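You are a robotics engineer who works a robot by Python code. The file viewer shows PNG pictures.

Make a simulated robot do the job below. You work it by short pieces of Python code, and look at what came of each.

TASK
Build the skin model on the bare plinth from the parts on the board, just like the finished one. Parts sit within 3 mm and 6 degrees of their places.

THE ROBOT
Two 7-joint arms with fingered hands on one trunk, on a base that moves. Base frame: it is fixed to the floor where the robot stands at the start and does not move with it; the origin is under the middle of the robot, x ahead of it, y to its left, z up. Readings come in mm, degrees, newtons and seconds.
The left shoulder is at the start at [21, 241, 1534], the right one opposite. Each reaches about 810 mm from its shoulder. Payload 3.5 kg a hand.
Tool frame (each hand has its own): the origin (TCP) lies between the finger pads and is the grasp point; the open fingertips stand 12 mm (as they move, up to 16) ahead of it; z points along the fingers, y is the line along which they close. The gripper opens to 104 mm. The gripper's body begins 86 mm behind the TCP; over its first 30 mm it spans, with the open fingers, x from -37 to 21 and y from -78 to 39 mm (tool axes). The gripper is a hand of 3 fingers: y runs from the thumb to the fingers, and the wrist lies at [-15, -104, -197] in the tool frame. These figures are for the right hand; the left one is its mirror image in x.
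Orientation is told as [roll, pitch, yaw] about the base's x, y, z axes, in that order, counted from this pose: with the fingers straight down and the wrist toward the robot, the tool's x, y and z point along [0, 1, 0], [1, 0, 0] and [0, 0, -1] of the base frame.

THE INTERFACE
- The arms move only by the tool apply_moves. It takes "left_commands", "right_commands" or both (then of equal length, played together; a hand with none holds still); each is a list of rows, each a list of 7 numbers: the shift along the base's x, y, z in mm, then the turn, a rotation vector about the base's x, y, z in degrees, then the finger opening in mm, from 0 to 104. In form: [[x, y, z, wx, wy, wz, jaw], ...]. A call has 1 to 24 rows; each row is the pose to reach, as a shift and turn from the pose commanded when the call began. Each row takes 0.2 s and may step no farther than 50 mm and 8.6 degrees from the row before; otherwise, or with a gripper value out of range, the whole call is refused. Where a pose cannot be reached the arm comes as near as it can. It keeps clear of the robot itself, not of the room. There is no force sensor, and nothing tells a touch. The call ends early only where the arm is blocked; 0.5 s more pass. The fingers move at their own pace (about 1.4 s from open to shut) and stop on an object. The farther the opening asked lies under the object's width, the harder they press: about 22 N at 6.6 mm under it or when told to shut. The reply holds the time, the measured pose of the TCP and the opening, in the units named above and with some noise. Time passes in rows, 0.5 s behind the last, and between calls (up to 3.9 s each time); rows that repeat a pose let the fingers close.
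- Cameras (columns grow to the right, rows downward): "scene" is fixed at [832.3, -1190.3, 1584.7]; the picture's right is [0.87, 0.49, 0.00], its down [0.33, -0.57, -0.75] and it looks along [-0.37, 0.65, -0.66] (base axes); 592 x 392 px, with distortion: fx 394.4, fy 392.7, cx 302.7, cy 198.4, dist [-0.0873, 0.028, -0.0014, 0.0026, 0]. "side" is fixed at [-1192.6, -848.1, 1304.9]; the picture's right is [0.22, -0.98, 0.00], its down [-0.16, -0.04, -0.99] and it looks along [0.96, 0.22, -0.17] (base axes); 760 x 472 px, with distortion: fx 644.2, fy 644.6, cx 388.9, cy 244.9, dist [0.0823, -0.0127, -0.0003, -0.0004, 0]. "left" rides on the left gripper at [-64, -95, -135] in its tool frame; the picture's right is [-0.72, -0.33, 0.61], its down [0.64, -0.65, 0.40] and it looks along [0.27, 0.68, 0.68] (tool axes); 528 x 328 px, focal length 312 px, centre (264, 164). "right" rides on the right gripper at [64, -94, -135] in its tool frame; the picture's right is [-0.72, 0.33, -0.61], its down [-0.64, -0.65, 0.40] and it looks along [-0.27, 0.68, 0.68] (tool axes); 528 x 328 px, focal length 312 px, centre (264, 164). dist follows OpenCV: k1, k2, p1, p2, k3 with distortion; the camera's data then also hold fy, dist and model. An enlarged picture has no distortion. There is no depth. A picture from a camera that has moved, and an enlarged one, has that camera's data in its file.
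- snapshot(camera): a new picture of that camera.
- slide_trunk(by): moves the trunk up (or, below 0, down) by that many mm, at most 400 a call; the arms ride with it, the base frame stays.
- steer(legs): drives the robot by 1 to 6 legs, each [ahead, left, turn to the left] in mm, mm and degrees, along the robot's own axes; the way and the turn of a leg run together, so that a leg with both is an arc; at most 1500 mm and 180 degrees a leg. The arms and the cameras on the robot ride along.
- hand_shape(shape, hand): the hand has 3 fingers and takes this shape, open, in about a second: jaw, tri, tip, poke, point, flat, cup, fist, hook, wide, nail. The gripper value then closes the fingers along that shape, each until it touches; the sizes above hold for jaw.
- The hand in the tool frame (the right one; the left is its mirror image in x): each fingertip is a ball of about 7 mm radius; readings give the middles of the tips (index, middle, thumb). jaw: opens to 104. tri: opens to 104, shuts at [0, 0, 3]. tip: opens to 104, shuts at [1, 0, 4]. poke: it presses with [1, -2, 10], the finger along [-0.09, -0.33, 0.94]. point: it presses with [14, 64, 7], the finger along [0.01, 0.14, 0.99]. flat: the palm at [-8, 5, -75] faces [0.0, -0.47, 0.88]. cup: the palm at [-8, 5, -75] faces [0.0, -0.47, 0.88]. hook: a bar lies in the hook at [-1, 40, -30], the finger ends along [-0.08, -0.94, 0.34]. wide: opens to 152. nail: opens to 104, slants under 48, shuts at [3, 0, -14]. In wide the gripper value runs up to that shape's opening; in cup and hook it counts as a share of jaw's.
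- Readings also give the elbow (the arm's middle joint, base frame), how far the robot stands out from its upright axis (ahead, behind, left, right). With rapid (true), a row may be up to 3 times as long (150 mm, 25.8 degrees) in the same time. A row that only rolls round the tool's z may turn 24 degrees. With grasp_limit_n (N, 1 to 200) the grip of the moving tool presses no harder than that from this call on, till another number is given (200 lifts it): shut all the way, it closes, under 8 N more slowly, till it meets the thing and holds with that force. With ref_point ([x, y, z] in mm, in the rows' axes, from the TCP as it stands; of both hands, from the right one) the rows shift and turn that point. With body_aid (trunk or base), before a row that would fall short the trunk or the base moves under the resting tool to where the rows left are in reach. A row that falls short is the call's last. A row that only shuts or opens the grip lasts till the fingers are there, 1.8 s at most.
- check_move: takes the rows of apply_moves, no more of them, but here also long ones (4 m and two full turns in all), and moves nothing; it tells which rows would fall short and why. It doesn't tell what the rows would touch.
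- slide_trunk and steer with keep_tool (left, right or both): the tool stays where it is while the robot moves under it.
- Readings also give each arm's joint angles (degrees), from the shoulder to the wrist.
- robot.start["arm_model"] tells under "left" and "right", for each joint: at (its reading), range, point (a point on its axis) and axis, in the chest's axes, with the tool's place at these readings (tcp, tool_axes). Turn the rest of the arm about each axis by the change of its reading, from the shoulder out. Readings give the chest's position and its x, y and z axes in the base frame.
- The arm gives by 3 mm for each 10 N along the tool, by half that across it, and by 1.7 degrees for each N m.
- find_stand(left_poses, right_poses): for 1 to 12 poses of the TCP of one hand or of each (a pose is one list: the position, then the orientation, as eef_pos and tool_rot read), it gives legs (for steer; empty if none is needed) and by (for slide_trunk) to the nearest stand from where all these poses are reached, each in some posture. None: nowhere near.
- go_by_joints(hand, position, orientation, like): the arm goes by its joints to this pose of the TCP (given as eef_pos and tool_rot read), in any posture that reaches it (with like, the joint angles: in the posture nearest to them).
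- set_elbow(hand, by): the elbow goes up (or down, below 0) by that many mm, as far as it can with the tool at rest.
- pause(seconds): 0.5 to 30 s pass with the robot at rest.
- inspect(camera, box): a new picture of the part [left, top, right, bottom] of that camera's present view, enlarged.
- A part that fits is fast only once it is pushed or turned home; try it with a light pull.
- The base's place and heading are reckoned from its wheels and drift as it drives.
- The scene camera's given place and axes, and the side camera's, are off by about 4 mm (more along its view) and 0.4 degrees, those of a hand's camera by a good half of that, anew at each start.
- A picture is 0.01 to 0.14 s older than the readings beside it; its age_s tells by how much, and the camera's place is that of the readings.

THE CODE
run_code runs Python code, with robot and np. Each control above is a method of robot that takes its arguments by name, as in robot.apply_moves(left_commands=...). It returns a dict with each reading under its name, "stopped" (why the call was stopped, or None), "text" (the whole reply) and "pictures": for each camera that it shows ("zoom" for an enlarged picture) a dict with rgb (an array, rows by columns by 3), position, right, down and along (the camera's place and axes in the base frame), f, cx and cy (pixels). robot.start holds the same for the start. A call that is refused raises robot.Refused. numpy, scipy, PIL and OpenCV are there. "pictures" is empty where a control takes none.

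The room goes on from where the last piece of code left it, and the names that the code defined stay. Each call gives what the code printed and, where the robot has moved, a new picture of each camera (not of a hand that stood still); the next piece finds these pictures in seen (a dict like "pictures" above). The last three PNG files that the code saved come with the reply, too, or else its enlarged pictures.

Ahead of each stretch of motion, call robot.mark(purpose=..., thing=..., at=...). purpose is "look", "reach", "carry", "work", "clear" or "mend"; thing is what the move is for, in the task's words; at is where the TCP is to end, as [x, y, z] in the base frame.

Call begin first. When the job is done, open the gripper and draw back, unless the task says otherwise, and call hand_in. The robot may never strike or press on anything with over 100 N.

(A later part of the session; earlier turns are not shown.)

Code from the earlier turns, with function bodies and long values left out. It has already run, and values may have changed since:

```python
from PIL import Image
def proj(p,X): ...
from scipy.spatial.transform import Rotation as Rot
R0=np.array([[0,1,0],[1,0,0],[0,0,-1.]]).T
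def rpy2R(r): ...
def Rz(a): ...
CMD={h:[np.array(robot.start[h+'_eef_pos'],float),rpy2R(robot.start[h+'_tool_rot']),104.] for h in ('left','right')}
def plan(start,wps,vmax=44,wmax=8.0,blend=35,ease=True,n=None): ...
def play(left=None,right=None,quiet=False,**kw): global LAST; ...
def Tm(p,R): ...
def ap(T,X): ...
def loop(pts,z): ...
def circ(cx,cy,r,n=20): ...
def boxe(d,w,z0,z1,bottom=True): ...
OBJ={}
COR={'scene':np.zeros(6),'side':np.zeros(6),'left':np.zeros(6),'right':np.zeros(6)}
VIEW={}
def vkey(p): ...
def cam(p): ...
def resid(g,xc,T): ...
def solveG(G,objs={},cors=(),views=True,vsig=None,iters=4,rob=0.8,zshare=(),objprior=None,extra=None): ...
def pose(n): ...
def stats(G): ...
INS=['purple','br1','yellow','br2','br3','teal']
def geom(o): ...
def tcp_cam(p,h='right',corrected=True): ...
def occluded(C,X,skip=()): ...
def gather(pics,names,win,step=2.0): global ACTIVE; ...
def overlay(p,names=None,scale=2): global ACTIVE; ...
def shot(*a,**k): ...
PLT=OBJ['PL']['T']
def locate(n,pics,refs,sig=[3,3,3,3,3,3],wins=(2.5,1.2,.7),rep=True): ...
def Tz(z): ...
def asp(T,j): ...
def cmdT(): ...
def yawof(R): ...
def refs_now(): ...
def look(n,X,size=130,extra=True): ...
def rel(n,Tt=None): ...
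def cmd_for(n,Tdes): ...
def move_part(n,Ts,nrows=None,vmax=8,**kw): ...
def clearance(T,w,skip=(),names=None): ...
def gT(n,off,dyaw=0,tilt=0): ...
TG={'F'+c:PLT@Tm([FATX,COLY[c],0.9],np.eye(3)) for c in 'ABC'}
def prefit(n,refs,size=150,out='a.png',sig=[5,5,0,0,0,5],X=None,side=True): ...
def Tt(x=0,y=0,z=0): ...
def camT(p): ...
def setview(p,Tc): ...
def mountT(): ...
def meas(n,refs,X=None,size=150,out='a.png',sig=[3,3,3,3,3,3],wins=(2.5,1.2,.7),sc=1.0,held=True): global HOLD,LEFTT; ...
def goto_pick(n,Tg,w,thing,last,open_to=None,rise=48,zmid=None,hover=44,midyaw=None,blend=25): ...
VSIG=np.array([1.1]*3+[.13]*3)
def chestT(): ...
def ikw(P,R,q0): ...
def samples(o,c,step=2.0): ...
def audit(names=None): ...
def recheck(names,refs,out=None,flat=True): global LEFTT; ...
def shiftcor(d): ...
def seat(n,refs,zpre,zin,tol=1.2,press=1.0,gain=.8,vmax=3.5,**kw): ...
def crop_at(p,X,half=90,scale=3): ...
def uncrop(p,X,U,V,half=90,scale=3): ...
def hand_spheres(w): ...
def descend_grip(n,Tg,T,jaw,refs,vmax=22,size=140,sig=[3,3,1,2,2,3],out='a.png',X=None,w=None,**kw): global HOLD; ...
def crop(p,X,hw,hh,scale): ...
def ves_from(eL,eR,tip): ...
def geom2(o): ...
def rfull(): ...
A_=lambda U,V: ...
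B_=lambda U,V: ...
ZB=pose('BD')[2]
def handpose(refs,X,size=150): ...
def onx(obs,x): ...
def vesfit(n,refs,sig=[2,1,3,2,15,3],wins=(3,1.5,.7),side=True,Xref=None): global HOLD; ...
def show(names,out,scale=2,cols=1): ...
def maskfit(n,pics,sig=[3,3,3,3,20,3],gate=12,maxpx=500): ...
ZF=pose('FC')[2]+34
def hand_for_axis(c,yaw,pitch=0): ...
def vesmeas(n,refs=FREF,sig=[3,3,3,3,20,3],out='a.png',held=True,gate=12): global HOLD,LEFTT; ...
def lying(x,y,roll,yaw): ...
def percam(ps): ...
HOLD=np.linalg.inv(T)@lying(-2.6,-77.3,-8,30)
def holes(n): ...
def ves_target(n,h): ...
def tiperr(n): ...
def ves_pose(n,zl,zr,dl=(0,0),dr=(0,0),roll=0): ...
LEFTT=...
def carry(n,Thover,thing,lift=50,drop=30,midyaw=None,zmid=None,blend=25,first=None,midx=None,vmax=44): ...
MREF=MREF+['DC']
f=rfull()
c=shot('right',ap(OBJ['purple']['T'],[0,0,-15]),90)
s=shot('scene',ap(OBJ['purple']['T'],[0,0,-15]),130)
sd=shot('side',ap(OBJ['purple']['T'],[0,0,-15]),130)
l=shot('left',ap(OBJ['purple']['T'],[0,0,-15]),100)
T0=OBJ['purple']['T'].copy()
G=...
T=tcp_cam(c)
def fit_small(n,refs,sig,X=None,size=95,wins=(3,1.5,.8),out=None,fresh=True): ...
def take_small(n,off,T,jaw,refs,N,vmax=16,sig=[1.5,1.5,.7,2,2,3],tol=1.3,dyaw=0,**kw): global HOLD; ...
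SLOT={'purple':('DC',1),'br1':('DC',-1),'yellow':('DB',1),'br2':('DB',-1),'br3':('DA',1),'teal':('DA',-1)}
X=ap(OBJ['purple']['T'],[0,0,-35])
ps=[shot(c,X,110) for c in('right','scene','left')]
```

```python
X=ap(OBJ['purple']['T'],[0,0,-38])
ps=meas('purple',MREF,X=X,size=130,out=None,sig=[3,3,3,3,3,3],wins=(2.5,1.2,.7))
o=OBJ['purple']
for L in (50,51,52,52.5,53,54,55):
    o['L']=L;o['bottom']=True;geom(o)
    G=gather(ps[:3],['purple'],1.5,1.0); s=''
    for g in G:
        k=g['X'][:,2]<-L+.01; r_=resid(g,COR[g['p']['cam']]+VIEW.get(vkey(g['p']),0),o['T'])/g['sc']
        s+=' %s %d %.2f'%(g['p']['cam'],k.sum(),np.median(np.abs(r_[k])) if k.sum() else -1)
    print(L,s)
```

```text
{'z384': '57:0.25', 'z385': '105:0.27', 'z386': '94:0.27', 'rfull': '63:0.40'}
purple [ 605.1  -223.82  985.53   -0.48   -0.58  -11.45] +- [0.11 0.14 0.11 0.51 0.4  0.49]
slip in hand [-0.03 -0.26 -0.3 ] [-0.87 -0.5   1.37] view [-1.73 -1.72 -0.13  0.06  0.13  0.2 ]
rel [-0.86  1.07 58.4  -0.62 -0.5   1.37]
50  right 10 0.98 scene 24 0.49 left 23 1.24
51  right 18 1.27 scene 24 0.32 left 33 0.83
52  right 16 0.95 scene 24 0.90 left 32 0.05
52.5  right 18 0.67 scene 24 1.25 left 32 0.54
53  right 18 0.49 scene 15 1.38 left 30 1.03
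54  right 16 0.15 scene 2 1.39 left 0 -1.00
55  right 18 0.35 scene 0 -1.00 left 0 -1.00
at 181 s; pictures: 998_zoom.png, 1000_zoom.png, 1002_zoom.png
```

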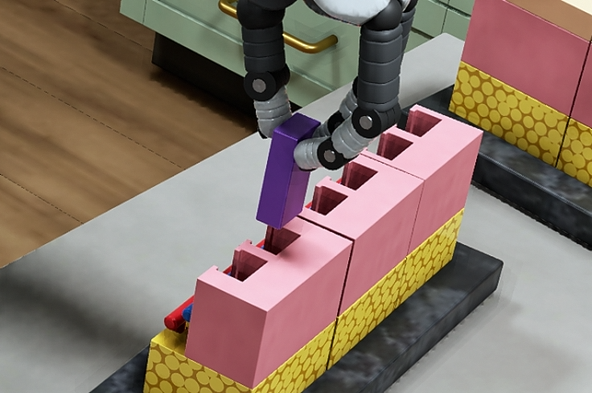

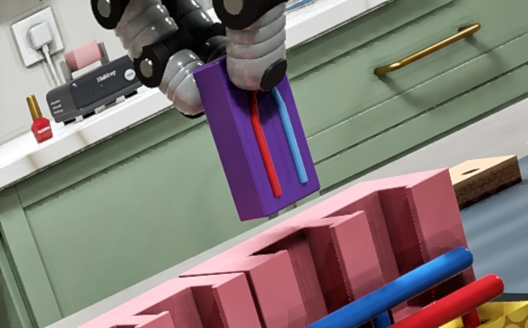

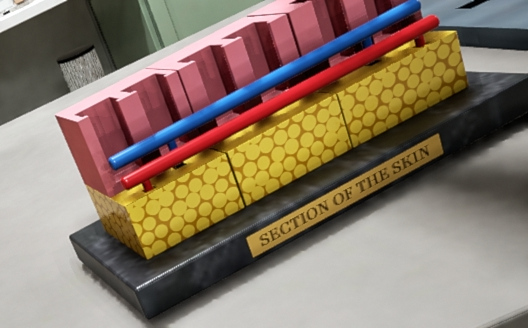

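```python
_geom1=geom
def geom(o):
    _geom1(o)
    if o['kind']=='ins':
        d,w=o.get('dd',13.6),o.get('ww',21.4); L=o.get('L',43)
        E=boxe(d,w,-L,0,o.get('bottom',False))
        if o['col']=='brown': E+=loop(circ(0,0,4.17),0)
        o['E']=np.array(E,float); o['Bx']=np.array([((-d/2,-w/2,-L),(d/2,w/2,0))],float)
X=ap(OBJ['purple']['T'],[0,0,-36])
pz=[shot('right',X,90),shot('scene',X,120),shot('left',X,120)]+ps
refs=['DA','DB','DC','FB','FC','red','blue','PL','FA']
Gr=gather(pz,refs,.8,1.5)
Tb=o['T'].copy(); res=[]
for d,w,L in [(13.6,21.4,52),(14,22,52),(13.6,22,52),(14,21.4,52),(13.2,21.4,52),(13.6,21,52),(13.6,21.4,51.5),(13.6,21.4,52.5)]:
    o.update(dd=d,ww=w,L=L,bottom=True); geom(o); o['T']=Tb.copy()
    for win in(2,1,.6):
        G=gather(pz,['purple'],win,1.0); solveG(G+Gr,{'purple':[3,3,3,3,3,3]},rob=min(win,1.5),objprior={'purple':Tb})
    rr=np.concatenate([g['r']/g['sc'] for g in G]); B=np.linalg.inv(TG['purple'])@o['T']
    print(d,w,L,len(rr),'%.3f'%np.mean(np.minimum(np.abs(rr),.5)),rel('purple'),'bottom',ap(B,[0,0,-L]))
o.update(dd=13.6,ww=21.4,L=52); geom(o)
for win in(2,1,.6):
    G=gather(pz,['purple'],win,1.0); solveG(G+Gr,{'purple':[3,3,3,3,3,3]},rob=min(win,1.5),objprior={'purple':Tb})
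show([overlay(p,['purple','DC','DB'],1.6) for p in (pz[0],pz[1],pz[2])],'a.png',1,2)
```

```text
13.6 21.4 52 1132 0.272 [-0.86  1.23 58.59 -0.37  0.48  2.3 ] bottom [-1.28  0.88  6.59]
14 22 52 1065 0.261 [-1.02  1.04 58.57  0.69  0.23  3.02] bottom [-1.26  1.66  6.58]
13.6 22 52 1098 0.261 [-0.83  0.98 58.56  0.53  0.47  2.82] bottom [-1.28  1.44  6.57]
14 21.4 52 1113 0.270 [-1.07  1.31 58.63 -0.24  0.14  2.6 ] bottom [-1.19  1.09  6.63]
13.2 21.4 52 1148 0.221 [-0.58  1.28 58.57 -0.44  1.03  0.1 ] bottom [-1.52  0.88  6.58]
13.6 21 52 1099 0.223 [-0.89  1.46 58.63 -0.88  0.52  2.17] bottom [-1.33  0.64  6.63]
13.6 21.4 51.5 1141 0.277 [-0.74  1.12 58.27 -0.01  0.71  1.64] bottom [-1.38  1.09  6.78]
13.6 21.4 52.5 1143 0.271 [-0.69  1.14 59.01 -0.43  0.6   2.77] bottom [-1.21  0.72  6.52]
at 181 s; pictures: a.png
```

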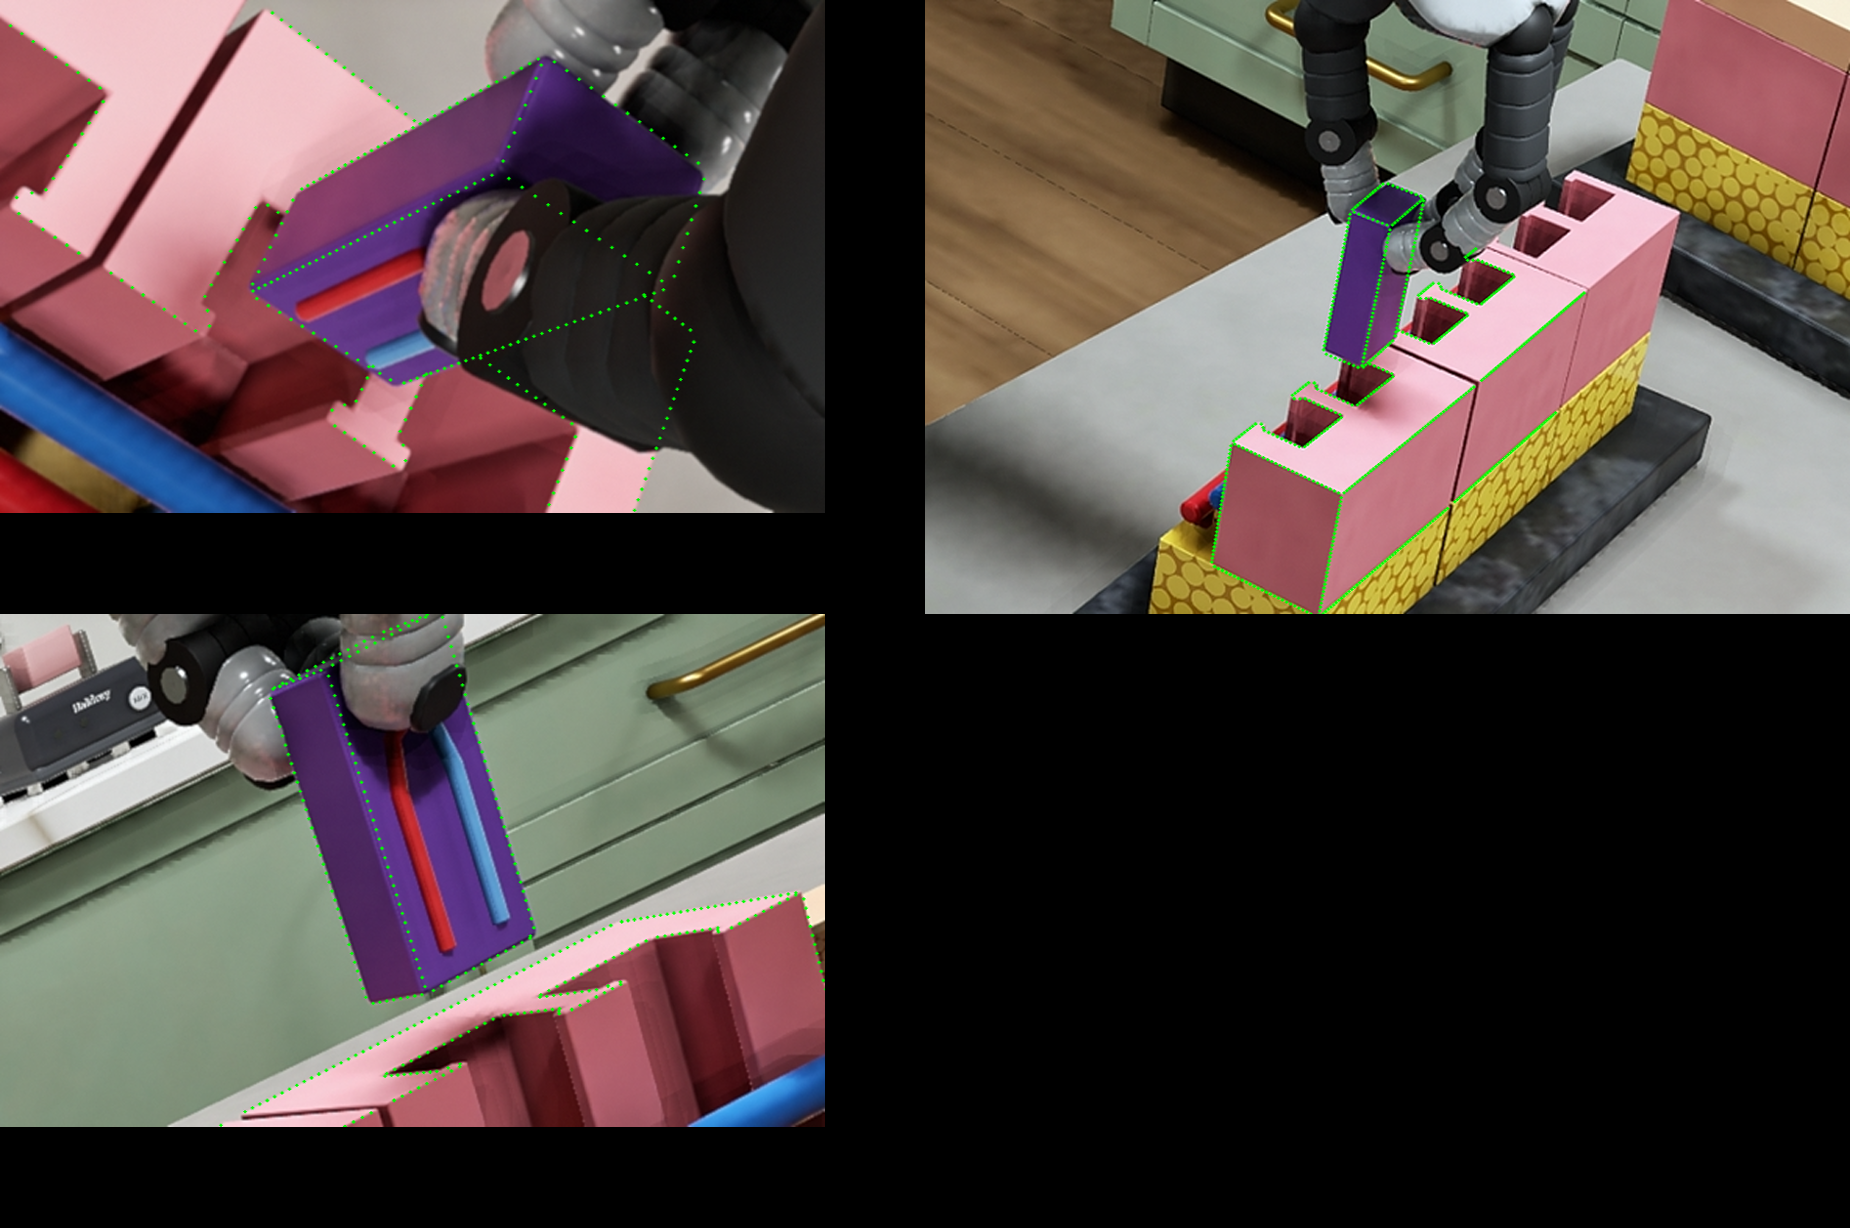

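```python
Tb=TG['purple']@Tm([-0.7,1.3,58.6],rpy2R([0,0,0])*0+Rot.from_euler('xyz',[-.4,.8,.5],degrees=True).as_matrix())
for d,w,L in [(13.2,21,52),(12.8,21,52),(12.8,20.6,52),(13.2,20.6,52),(12.8,21.4,52),(12.4,21,52),(13,20.8,51.6),(13,20.8,52),(13,20.8,52.4)]:
    o.update(dd=d,ww=w,L=L,bottom=True); geom(o); o['T']=Tb.copy()
    for win in(1.5,1,.6):
        G=gather(pz,['purple'],win,1.0); solveG(G+Gr,{'purple':[3,3,3,3,3,3]},rob=min(win,1.5),objprior={'purple':Tb})
    rr=np.concatenate([g['r']/g['sc'] for g in G]); B=np.linalg.inv(TG['purple'])@o['T']
    print(d,w,L,len(rr),'%.3f'%np.mean(np.minimum(np.abs(rr),.5)),rel('purple'),'bottom',ap(B,[0,0,-L]))
```

```text
13.2 21 52 1139 0.202 [-0.56  1.47 58.62 -0.7   1.1  -0.9 ] bottom [-1.57  0.85  6.63]
12.8 21 52 1106 0.192 [-0.58  1.54 58.65 -0.47  1.35 -0.07] bottom [-1.8   1.11  6.66]
12.8 20.6 52 1084 0.179 [-0.66  1.72 58.6  -0.41  1.29 -0.13] bottom [-1.83  1.35  6.61]
13.2 20.6 52 1139 0.206 [-0.58  1.63 58.59 -0.65  1.04 -0.93] bottom [-1.53  1.06  6.61]
12.8 21.4 52 1119 0.181 [-0.54  1.34 58.62 -0.47  1.34  0.12] bottom [-1.75  0.91  6.64]
12.4 21 52 1097 0.201 [-0.55  1.57 58.69 -0.18  1.74  0.63] bottom [-2.13  1.39  6.71]
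13 20.8 51.6 1126 0.217 [-0.65  1.64 58.45 -0.69  1.03 -0.51] bottom [-1.58  1.03  6.87]
13 20.8 52 1129 0.199 [-0.57  1.59 58.63 -0.56  1.21 -0.49] bottom [-1.67  1.09  6.64]
13 20.8 52.4 1145 0.199 [-0.52  1.53 58.84 -0.55  1.2  -0.56] bottom [-1.62  1.04  6.46]
at 181 s; pictures: none, as the robot has not moved
```

```python
_samples1=samples
def samples(o,c,step=2.0):
    if o['kind']!='ins' or 'rr' not in o: return _samples1(o,c,step)
    r=o['rr']; h=np.array([o['dd']/2-r,o['ww']/2-r,o['L']/2-r]); C=np.array([0,0,-o['L']/2]); cl=ap(np.linalg.inv(o['T']),c['position']); I=np.eye(3); X=[];Tn=[]
    for a in range(3):
        b,d=(a+1)%3,(a+2)%3
        for sb in(-1,1):
            for sd in(-1,1):
                m=C+sb*h[b]*I[b]+sd*h[d]*I[d]; s=np.cross(I[a],cl-m); s/=np.linalg.norm(s)
                if s[b]*sb+s[d]*sd<0: s=-s
                if s[b]*sb<0 or s[d]*sd<0: continue
                for t in np.linspace(-h[a]+.8,h[a]-.8,max(2,int(2*h[a]/step))): X.append(m+r*s+t*I[a]);Tn.append(I[a])
    if o['col']=='brown' and cl[2]>40:
        for t in np.linspace(0,2*np.pi,20,endpoint=False): X.append([4.17*np.cos(t),4.17*np.sin(t),0]);Tn.append([-np.sin(t),np.cos(t),0])
    X=np.array(X,float);Tn=np.array(Tn,float); W=ap(o['T'],X)
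    vis=~occluded(c['position'],W,skip=(o['name'],))&(((W-c['position'])@c['along'])>30)&(W[:,2]>ZB+1)
    return X[vis],Tn[vis]
for d,w,L,r_ in [(14,22,52,1),(14,22,52,1.5),(14,22,52,2),(13.5,21.5,52,1),(13,21,52,.5),(13,22,52,1),(14,21,52,1),(13.5,21.5,51.5,1),(13.5,21.5,52.5,1),(13,21,52,1)]:
    o.update(dd=d,ww=w,L=L,rr=r_,bottom=True); geom(o); o['T']=Tb.copy()
    for win in(1.5,1,.6):
        G=gather(pz,['purple'],win,1.0); C=solveG(G+Gr,{'purple':[3,3,3,3,3,3]},rob=min(win,1.5),objprior={'purple':Tb})
    rr=np.concatenate([g['r']/g['sc'] for g in G]); B=np.linalg.inv(TG['purple'])@o['T']
    print(d,w,L,r_,len(rr),'%.3f %.3f'%(np.mean(np.minimum(np.abs(rr),.5)),np.median(np.abs(rr))),rel('purple'),'bottom',ap(B,[0,0,-L]))
print(C['o','purple'])
```

```text
14 22 52 1 682 0.185 0.141 [-0.5   1.05 58.49 -0.22  1.13  2.91] bottom [-1.52  0.8   6.5 ]
14 22 52 1.5 643 0.194 0.137 [-0.34  1.12 58.5  -0.29  1.55  1.25] bottom [-1.74  0.82  6.52]
14 22 52 2 617 0.267 0.252 [-0.18  1.28 58.53 -0.55  2.03  0.31] bottom [-2.01  0.78  6.56]
13.5 21.5 52 1 665 0.221 0.212 [-0.49  1.44 58.62 -0.64  1.55  0.66] bottom [-1.88  0.84  6.64]
13 21 52 0.5 686 0.232 0.211 [-0.58  1.71 58.66 -0.96  1.55  0.21] bottom [-1.99  0.83  6.68]
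13 22 52 1 673 0.215 0.178 [-0.38  1.24 58.69 -0.12  2.05  0.51] bottom [-2.24  1.12  6.73]
14 21 52 1 667 0.221 0.174 [-0.58  1.62 58.51 -1.08  1.09  0.92] bottom [-1.55  0.63  6.53]
13.5 21.5 51.5 1 653 0.262 0.249 [-0.35  1.33 58.42 -0.48  1.86  0.73] bottom [-2.01  0.87  6.94]
13.5 21.5 52.5 1 672 0.198 0.162 [-0.56  1.5  58.91 -0.86  1.3   0.74] bottom [-1.74  0.7   6.43]
13 21 52 1 614 0.268 0.263 [-0.54  1.82 58.66 -0.35  1.85 -0.64] bottom [-2.22  1.52  6.68]
[0.09 0.12 0.07 0.24 0.14 0.53]
at 181 s; pictures: none, as the robot has not moved
```

```python
def edge_res(G,o):
    for g in G:
        if g['o']!=o['name']: continue
        r_=g['r']/g['sc']; cc=proj(cam(g['p']),ap(o['T'],[0,0,-26])); sg=np.sign(((g['q']-cc)*g['n']).sum(1)); h=np.array([o['dd']/2,o['ww']/2,o['L']/2])
        key=np.where(np.abs(g['X']+[0,0,26])>h-1.6,np.sign(g['X']+[0,0,26]),0).astype(int); s=''
        for k in np.unique(key,axis=0):
            m=(key==k).all(1)
            if m.sum()>=4: s+=' %s:%d:%.2f'%(''.join('-0+'[i+1] for i in k),m.sum(),np.median(r_[m]*sg[m]))
        print(g['p']['cam'],g['p']['name'],s)
sv={k:np.copy(v) for k,v in VIEW.items()}
for d,w,L,r_ in [(14,22,52,1),(14,22,52.5,1),(14,22,52.5,1.5),(14,22,53,1.5)]:
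    o.update(dd=d,ww=w,L=L,rr=r_,bottom=True); geom(o); o['T']=Tb.copy()
    for win in(1.5,1,.6):
        G=gather(pz,['purple'],win,1.0); C=solveG(G+Gr,{'purple':[3,3,3,3,3,3]},rob=min(win,1.5),objprior={'purple':Tb},views='all')
    rr=np.concatenate([g['r']/g['sc'] for g in G]); B=np.linalg.inv(TG['purple'])@o['T']
    print(d,w,L,r_,len(rr),'%.3f %.3f'%(np.mean(np.minimum(np.abs(rr),.5)),np.median(np.abs(rr))),rel('purple'),'bottom',ap(B,[0,0,-L])); edge_res([g for g in G if g['p'] in pz[:3]] if False else G[:3],o)
print([ (p['cam'],VIEW.get(vkey(p))) for p in pz[:3]])
for k in list(VIEW):
    if k[0] in('scene','side'): del VIEW[k]
```

```text
14 22 52 1 671 0.170 0.125 [-0.6   1.09 58.53 -0.23  1.05  2.59] bottom [-1.54  0.84  6.54]
right z388  --0:13:0.02 -0-:16:-0.10 +0+:20:-0.00 ++0:5:0.00
scene z389  --0:50:0.19 -0+:20:-0.29 0--:12:0.50 0++:12:-0.60 +0-:10:-0.02 ++0:12:-0.43
left z390  --0:38:0.03 -0-:20:-0.12 0+-:12:0.00 +0+:12:-0.05 ++0:50:0.12
14 22 52.5 1 673 0.164 0.126 [-0.76  1.22 58.93 -0.42  0.83  2.8 ] bottom [-1.5   0.79  6.44]
right z388  --0:12:0.03 -0-:16:-0.06 +0+:20:0.10 ++0:5:0.00
scene z389  --0:49:0.18 -0+:20:0.02 0--:12:0.57 0++:12:-0.22 +0-:11:0.05 ++0:12:-0.46
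left z390  --0:37:0.03 -0-:20:-0.01 0+-:12:0.12 +0+:12:0.36 ++0:49:0.11
14 22 52.5 1.5 647 0.165 0.116 [-0.63  1.32 58.9  -0.59  1.15  1.16] bottom [-1.67  0.77  6.41]
right z388  --0:13:-0.03 -0-:17:-0.05 +0+:19:-0.05 ++0:5:-0.03
scene z389  --0:49:0.23 -0+:19:-0.22 0--:11:0.34 0++:11:-0.41 +0-:10:-0.10 ++0:16:0.64
left z390  --0:37:-0.13 -0-:19:-0.07 0+-:7:0.04 +0+:11:0.27 ++0:49:-0.08
14 22 53 1.5 647 0.151 0.109 [-0.78  1.43 59.3  -0.76  0.89  1.2 ] bottom [-1.58  0.7   6.31]
right z388  --0:13:-0.03 -0-:17:-0.05 +0+:19:0.04 ++0:5:-0.04
scene z389  --0:50:0.23 -0+:19:0.09 0--:11:0.47 0++:11:-0.06 +0-:9:0.06 ++0:16:0.02
left z390  --0:38:-0.13 -0-:19:0.03 0+-:7:0.14 +0+:7:-0.00 ++0:50:-0.08
[('right', array([-1.74, -1.67, -0.11,  0.09,  0.13,  0.18])), ('scene', array([-0.27, -1.96, -2.15, -0.13, -0.  , -0.08])), ('left', array([ 0.5 , -1.25, -1.46, -0.2 ,  0.09, -0.07]))]
at 181 s; pictures: none, as the robot has not moved
```

```python
LI=52.5
for n in INS:
    OBJ[n].update(dd=14,ww=22,L=LI,rr=1.3,bottom=True); geom(OBJ[n])
    d,s_=SLOT[n]; TG[n]=OBJ[d]['T']@Tt(-9.6,15.1*s_,6+LI)
def foot(n):
    B=np.linalg.inv(TG[n])@OBJ[n]['T']; L=OBJ[n]['L']; return ap(B,[0,0,-L])+[0,0,L]
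def measI(n,refs,out='a.png',wins=(2,1,.6),held=True,sig=[3,3,3,3,3,3],X=None):
    global HOLD,LEFTT
    o=OBJ[n]; T0=o['T'].copy()
    if X is None:
        X=ap(o['T'],[0,0,-34]); X[2]=max(X[2],ZF+42)
    ps=[shot('right',X,90),shot('scene',X,120),shot('left',X,120),shot('left',PLT[:3,3]+[0,0,45],300),rfull(),shot('right',X+[5,25,-15],150)]
    setview(ps[2],LEFTT)
    for win in(2,1): solveG(gather(ps[2:4],refs,win),rob=1.5,vsig=VSIG*1.5)
    VIEW[vkey(ps[0])]=np.zeros(6)
    for win in(3,1.5,.8): solveG(gather([ps[0],ps[4],ps[5]],refs,win),rob=1.5,vsig=VSIG*1.5)
    if held:
        o['T']=tcp_cam(ps[0])@HOLD; T0=o['T'].copy()
    Gr=gather(ps,refs,.8,1.5)
    for win in wins:
        G=gather(ps[:3]+ps[5:],[n],win,1.0); C=solveG(G+Gr,{n:sig},rob=min(win,1.5),objprior={n:T0},vsig=VSIG*1.5)
    stats(G); LEFTT=camT(ps[2])
    if held:
        H2=np.linalg.inv(tcp_cam(ps[0]))@o['T']; D=np.linalg.inv(HOLD)@H2; HOLD=H2
        print('slip in hand',D[:3,3],Rot.from_matrix(D[:3,:3]).as_euler('xyz',degrees=True),'tcp-cmd',tcp_cam(ps[0])[:3,3]-CMD['right'][0])
    print('rel',rel(n),'foot',foot(n))
    if out: show([overlay(p,[n,SLOT[n][0]] if n in SLOT else [n],1.05) for p in ps[:3]],out,1,3)
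    return ps
o=OBJ['purple']; o['T']=TG['purple']@Tm([-.7,1.25,58.9-4.5],Rot.from_euler('xyz',[-.5,1,1.5],degrees=True).as_matrix()); HOLD=np.linalg.inv(tcp_cam(pz[0]))@o['T']; print(foot('purple'))
move_part('purple',[TG['purple']@Tt(0,0,44.5)],nrows=3)
ps=measI('purple',MREF)
```

```text
[-1.6   0.77 54.41]
right pos [607.6, -225.0, 974.5] rpy [0.8, 0.0, -15.2] grip 11.8 q [7.6, 12.3, -19.6, 123.1, -20.7, -105.9, 57.6] | off [ 0.52  0.83 -0.29] t 181.8
{'z391': '52:0.05', 'z392': '119:0.15', 'z393': '113:0.03', 'z395': '51:0.06'}
slip in hand [ 0.22  0.02 -0.14] [-0.    0.14 -0.59] tcp-cmd [1.84 3.23 0.26]
rel [ 1.23 -0.19 43.58  0.03  0.02 -0.53] foot [ 1.21 -0.15 43.58]
at 182 s; pictures: scene, right, side, a.png
```

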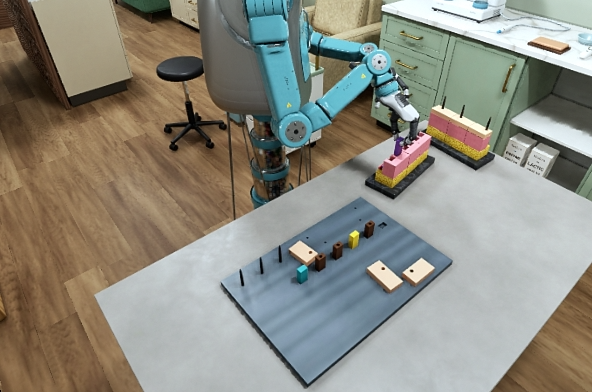

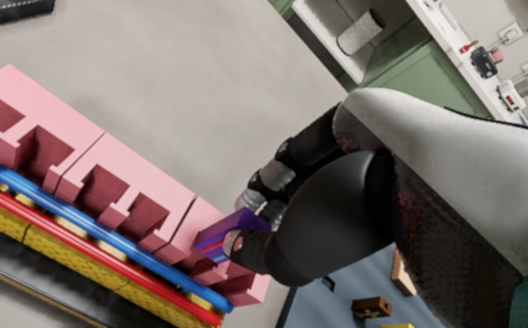

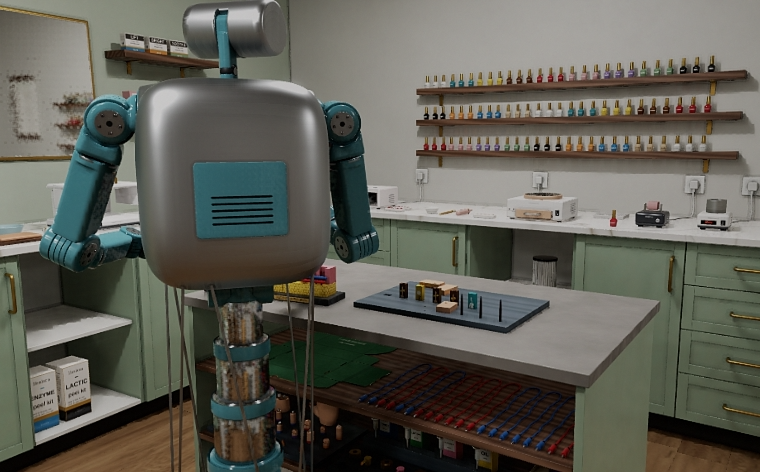

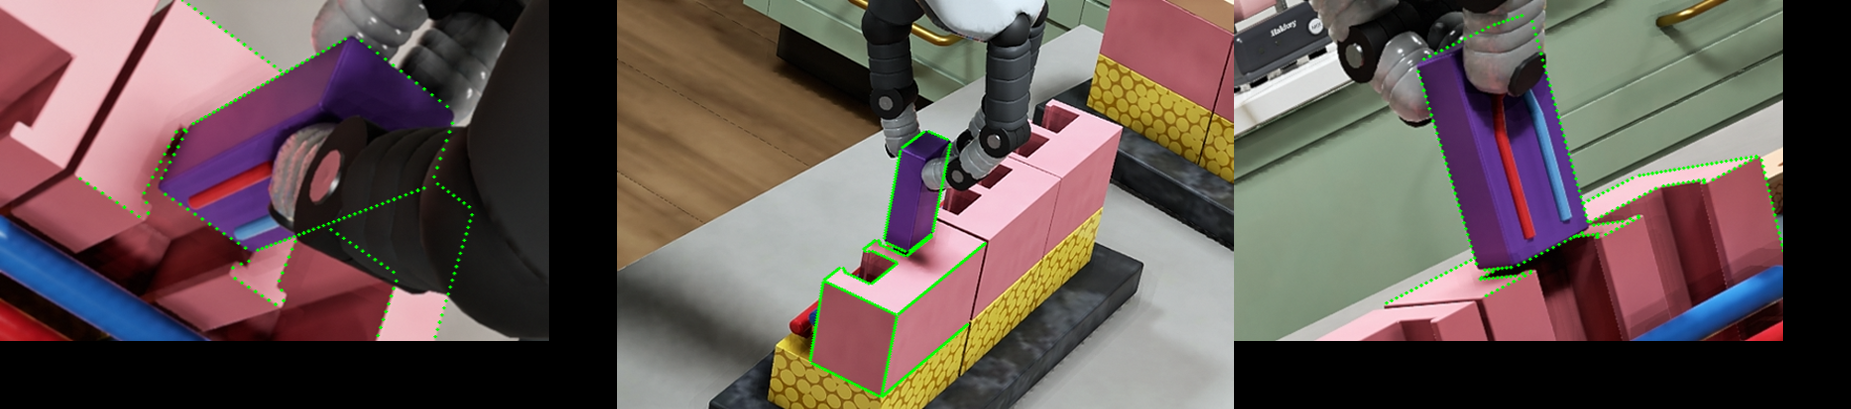

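```python
def footT(n,x,y,z,keep=0.):
    e=rel(n); R=Rot.from_euler('xyz',e[3:]*keep,degrees=True).as_matrix(); L=OBJ[n]['L']
    return TG[n]@Tt(x,y,z-L)@Tm([0,0,0],R)@Tt(0,0,L)
f_=foot('purple')
move_part('purple',[footT('purple',f_[0]*.1,f_[1]*.1,43.2,.5)],nrows=1)
ps=measI('purple',MREF)
f_=foot('purple')
if np.abs(f_[:2]).max()<0.45:
    move_part('purple',[footT('purple',f_[0]*.5,f_[1]*.5,37.5,1)],nrows=2); ps=measI('purple',MREF)
```

```text
right pos [606.5, -224.1, 976.2] rpy [0.8, 0.0, -15.3] grip 11.8 q [7.5, 12.3, -19.8, 123.4, -20.9, -106.1, 57.7] | off [0.46 1.34 1.79] t 182.4
{'z396': '53:0.05', 'z397': '124:0.17', 'z398': '114:0.04', 'z400': '52:0.05'}
slip in hand [ 0.06 -0.09 -0.06] [0.04 0.04 0.07] tcp-cmd [1.19 3.15 0.69]
rel [-0.42 -0.34 43.57  0.05 -0.01 -0.47] foot [-0.41 -0.29 43.57]
right pos [606.4, -225.1, 968.6] rpy [0.8, 0.0, -15.3] grip 11.8 q [6.9, 12.2, -19.8, 122.6, -21.0, -104.9, 58.2] | off [0.11 0.23 0.27] t 183.1
{'z401': '51:0.04', 'z402': '82:0.23', 'z403': '101:0.05', 'z405': '48:0.06'}
slip in hand [-0.04  0.04 -0.01] [-0.12 -0.2   0.66] tcp-cmd [0.74 3.09 0.42]
rel [-0.68 -0.32 37.23 -0.14 -0.17  0.18] foot [-0.52 -0.45 37.23]
at 183 s; pictures: scene, right, side, a.png
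```

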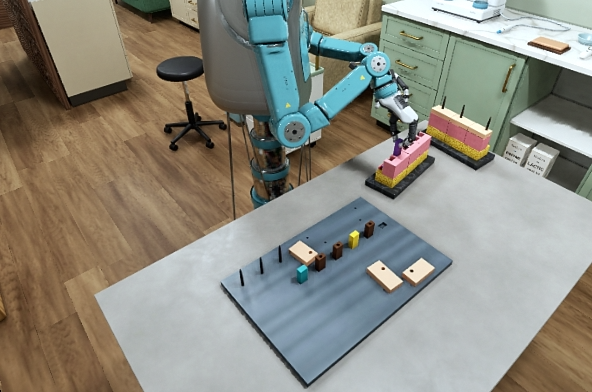

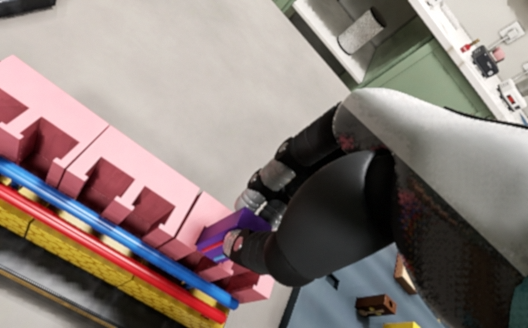

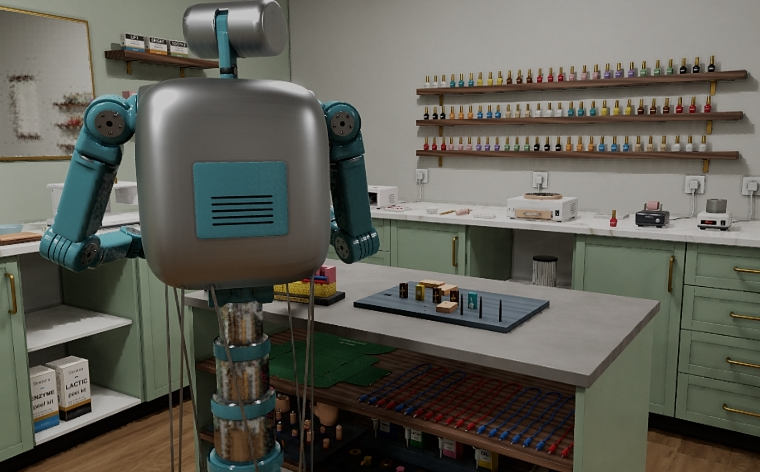

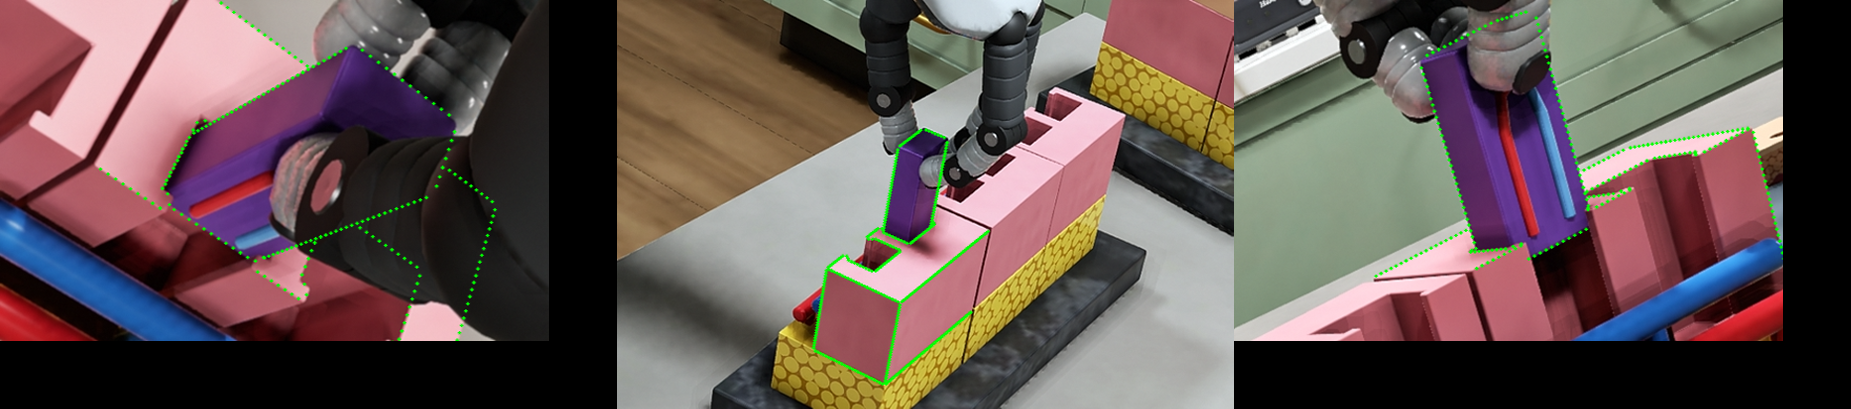

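```python
print(HOLD[:3,3])
move_part('purple',[footT('purple',-.1,-.1,5.6,.5)],vmax=8)
ps=measI('purple',MREF,sig=[1,1,3,.5,.5,1])
```

```text
[-3.37 -1.23 -0.15]
right pos [608.1, -222.8, 937.1] rpy [0.8, 0.0, -15.2] grip 11.8 q [4.5, 12.2, -20.0, 118.1, -21.6, -98.7, 60.8] | off [1.21 2.3  0.39] t 184.6
{'z406': '48:0.10', 'z407': '49:0.09', 'z408': '55:0.18', 'z410': '46:0.10'}
slip in hand [-0.03  0.06  0.04] [-0.15 -0.28  0.06] tcp-cmd [1.58 3.5  0.89]
rel [ 0.52  0.62  6.1  -0.25 -0.5   0.26] foot [0.98 0.39 6.1 ]
at 185 s; pictures: scene, right, side, a.png
```

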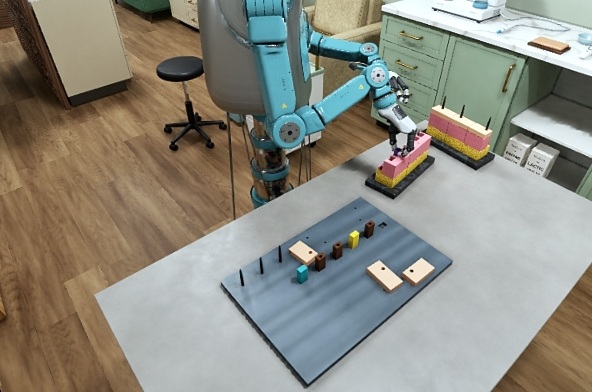

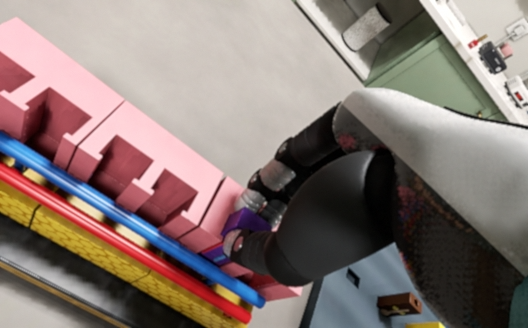

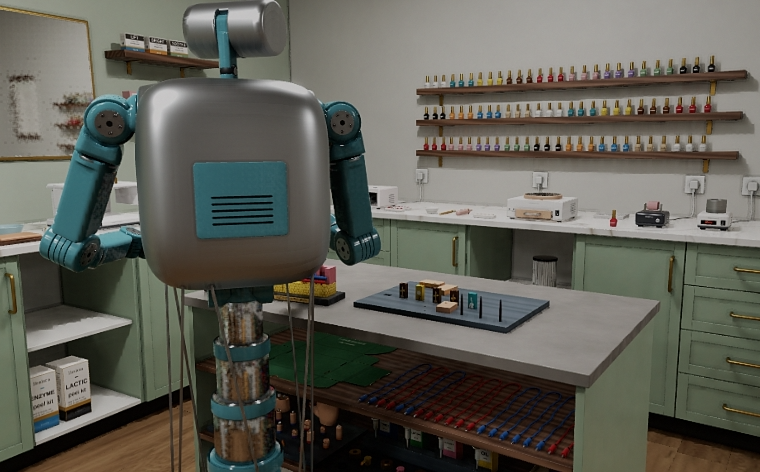

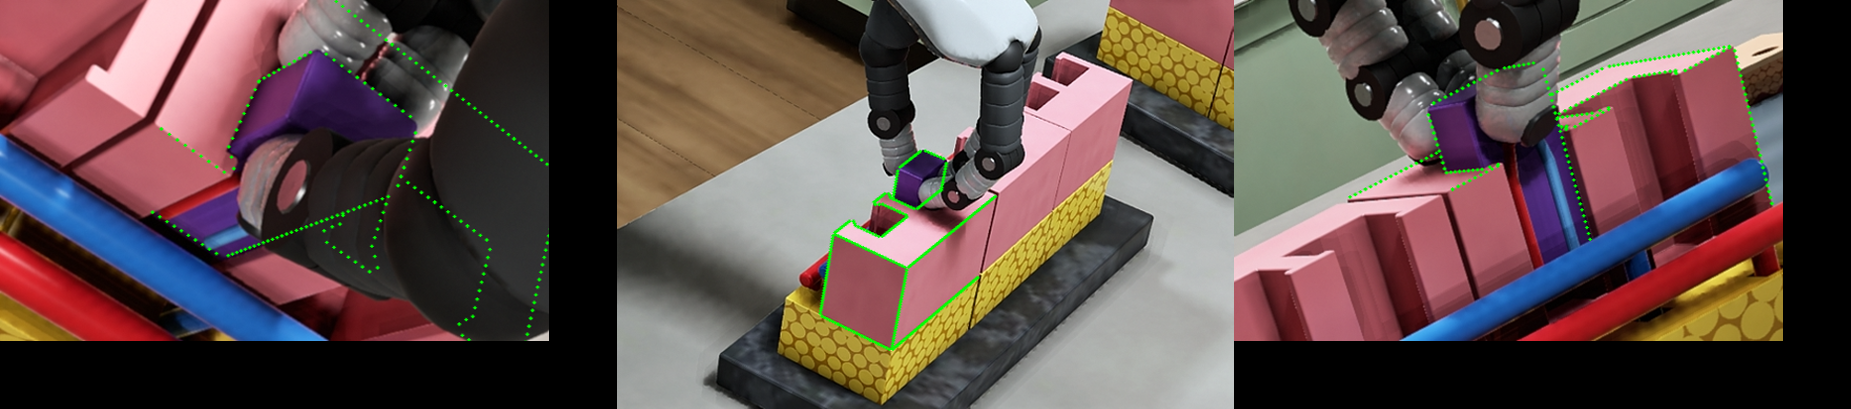

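```python
def after(n,refs,out=None,sig=[.7,.7,8,.5,.5,1.5]):
    global LEFTT
    o=OBJ[n]; X=ap(TG[n],[0,0,-15]); o['T']=TG[n].copy()
    ps=[shot('scene',X,120),shot('left',X,120),shot('left',PLT[:3,3]+[0,0,45],300)]
    setview(ps[1],LEFTT)
    for win in(2,1): solveG(gather(ps,refs,win),rob=1.5,vsig=VSIG*1.5)
    Gr=gather(ps,refs,.8,1.5)
    for win in(4,2,1,.6):
        G=gather(ps[:2],[n],win,1.0); solveG(G+Gr,{n:sig},rob=min(win,1.5),objprior={n:TG[n]},vsig=VSIG*1.5)
    LEFTT=camT(ps[1]); stats(G); print('placed',n,rel(n))
    if out: show([overlay(p,[n],1.2) for p in ps[:2]],out,1,2)
    return ps
OFFI=[1.7,2.5,0.3]
r=goto_pick('br1',gT('br1',OFFI),30,'brown hair follicle insert','purple insert',open_to=26,rise=32,hover=28,zmid=962)
after('purple',MREF,'b.png')
ps,T=fit_small('br1',['yellow','br2','EB','EC'],[1,1,.5,.5,.5,2],out='a.png')
```

```text
right pos [637.3, -486.6, 902.5] rpy [0.1, 0.3, -19.6] grip 30.2 q [-25.9, 29.3, 19.6, 118.4, 6.4, -71.2, 51.8] | off [ 0.74  0.09 -1.45] t 188.0
{'z411': '45:0.11', 'z412': '37:0.03'}
placed purple [-0.32  0.24 -2.18  0.06  0.   -0.39]
{'z414': '69:0.02', 'z415': '285:0.16', 'z416': '611:0.09', 'rfull': '299:0.23'}
br1 moved [-0.12  0.01  0.26  0.14 -0.14 -0.74] | tcp-cmd [ 1.54  2.16 -0.91] view [-0.99 -0.54 -1.15  0.16 -0.07  0.19]
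at 188 s; pictures: scene, right, side, b.png, a.png
```

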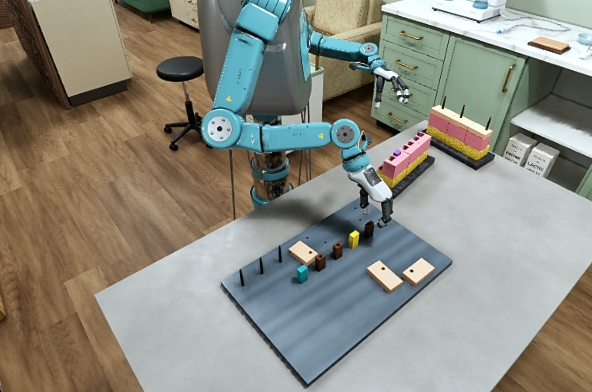

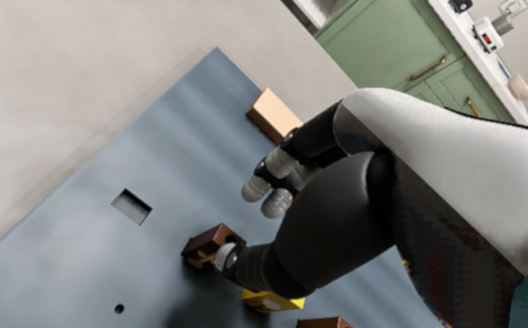

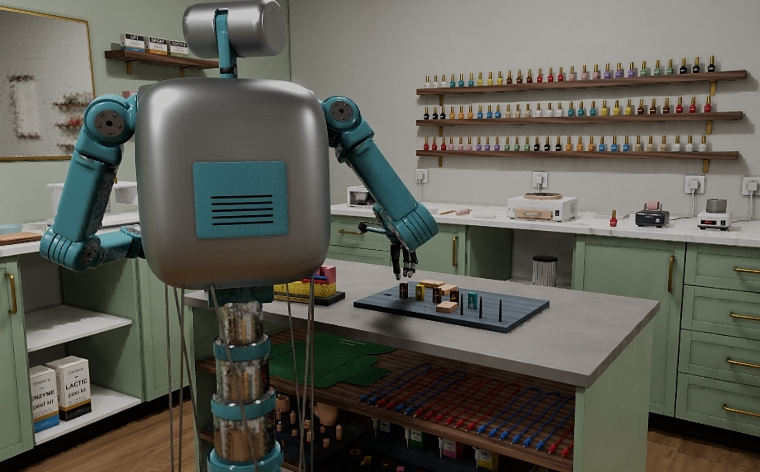

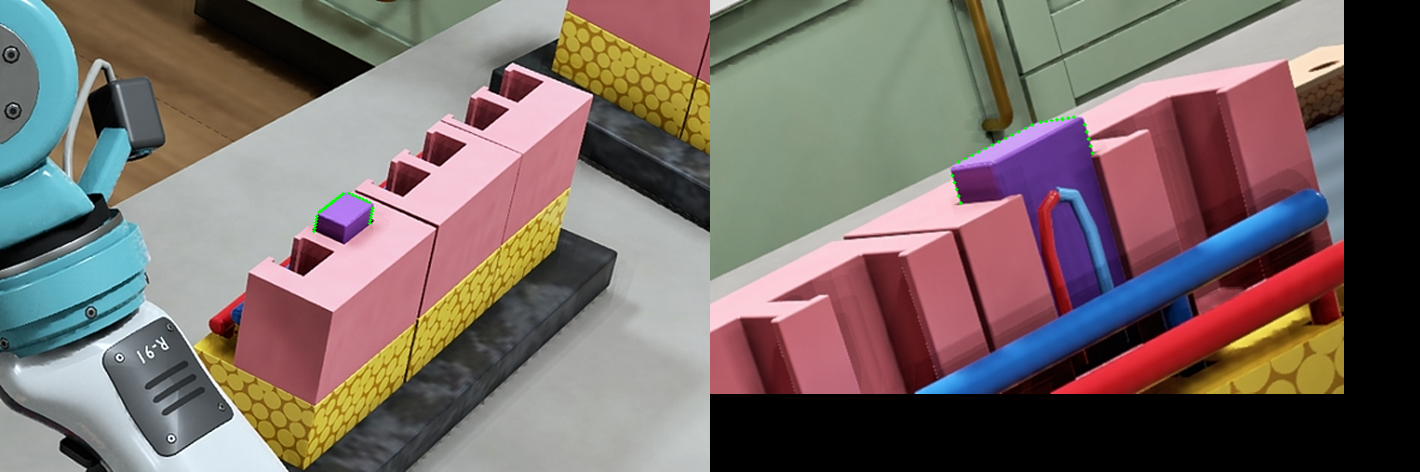

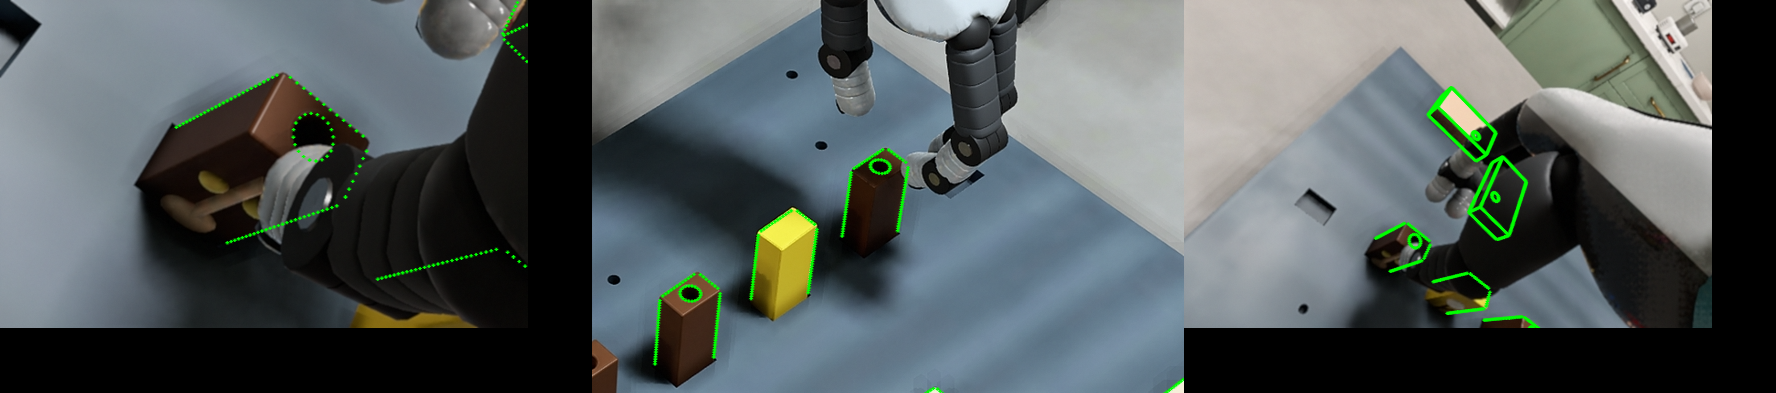

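```python
for n in INS:
    d,s_=SLOT[n]; TG[n]=OBJ[d]['T']@Tt(-9.6,15.1*s_,56.3)
ZRIM=48-(56.3-LI); print(ZRIM)
ps=take_small('br1',OFFI,T,4,['yellow','br2','EB','EC'],8)
```

```text
44.2
{'z417': '75:0.05', 'z418': '274:0.16', 'z419': '609:0.09', 'rfull': '339:0.23'}
br1 moved [ 0.03  0.05  0.05 -0.01  0.   -0.04] | tcp-cmd [ 1.2   2.79 -0.14] view [-0.46 -0.27  0.43  0.19 -0.07  0.08]
before closing, tcp-want [-0.37  0.66  0.78]
right pos [634.8, -487.8, 877.4] rpy [0.1, 0.3, -21.1] grip 11.7 q [-25.2, 27.0, 17.8, 114.1, 3.1, -67.5, 52.9] | off [-0.09  1.04  0.27] t 190.6
[[5.2, 8.5, 4.3], [-11.2, 11.2, 3.1], [-0.5, -15.1, 3.0]]
{'z420': '57:0.03', 'z421': '251:0.19', 'z422': '595:0.09', 'rfull': '339:0.23'}
br1 moved [-2.34  0.69  0.49  0.2  -2.76  1.16] | tcp-cmd [ 0.93  2.52 -0.29] view [-0.36 -0.08  0.51  0.22 -0.08  0.07]
hold [-2.79 -3.37  0.38] [ 0.12 -2.89  1.41]
at 191 s; pictures: scene, right, side, a.png
```

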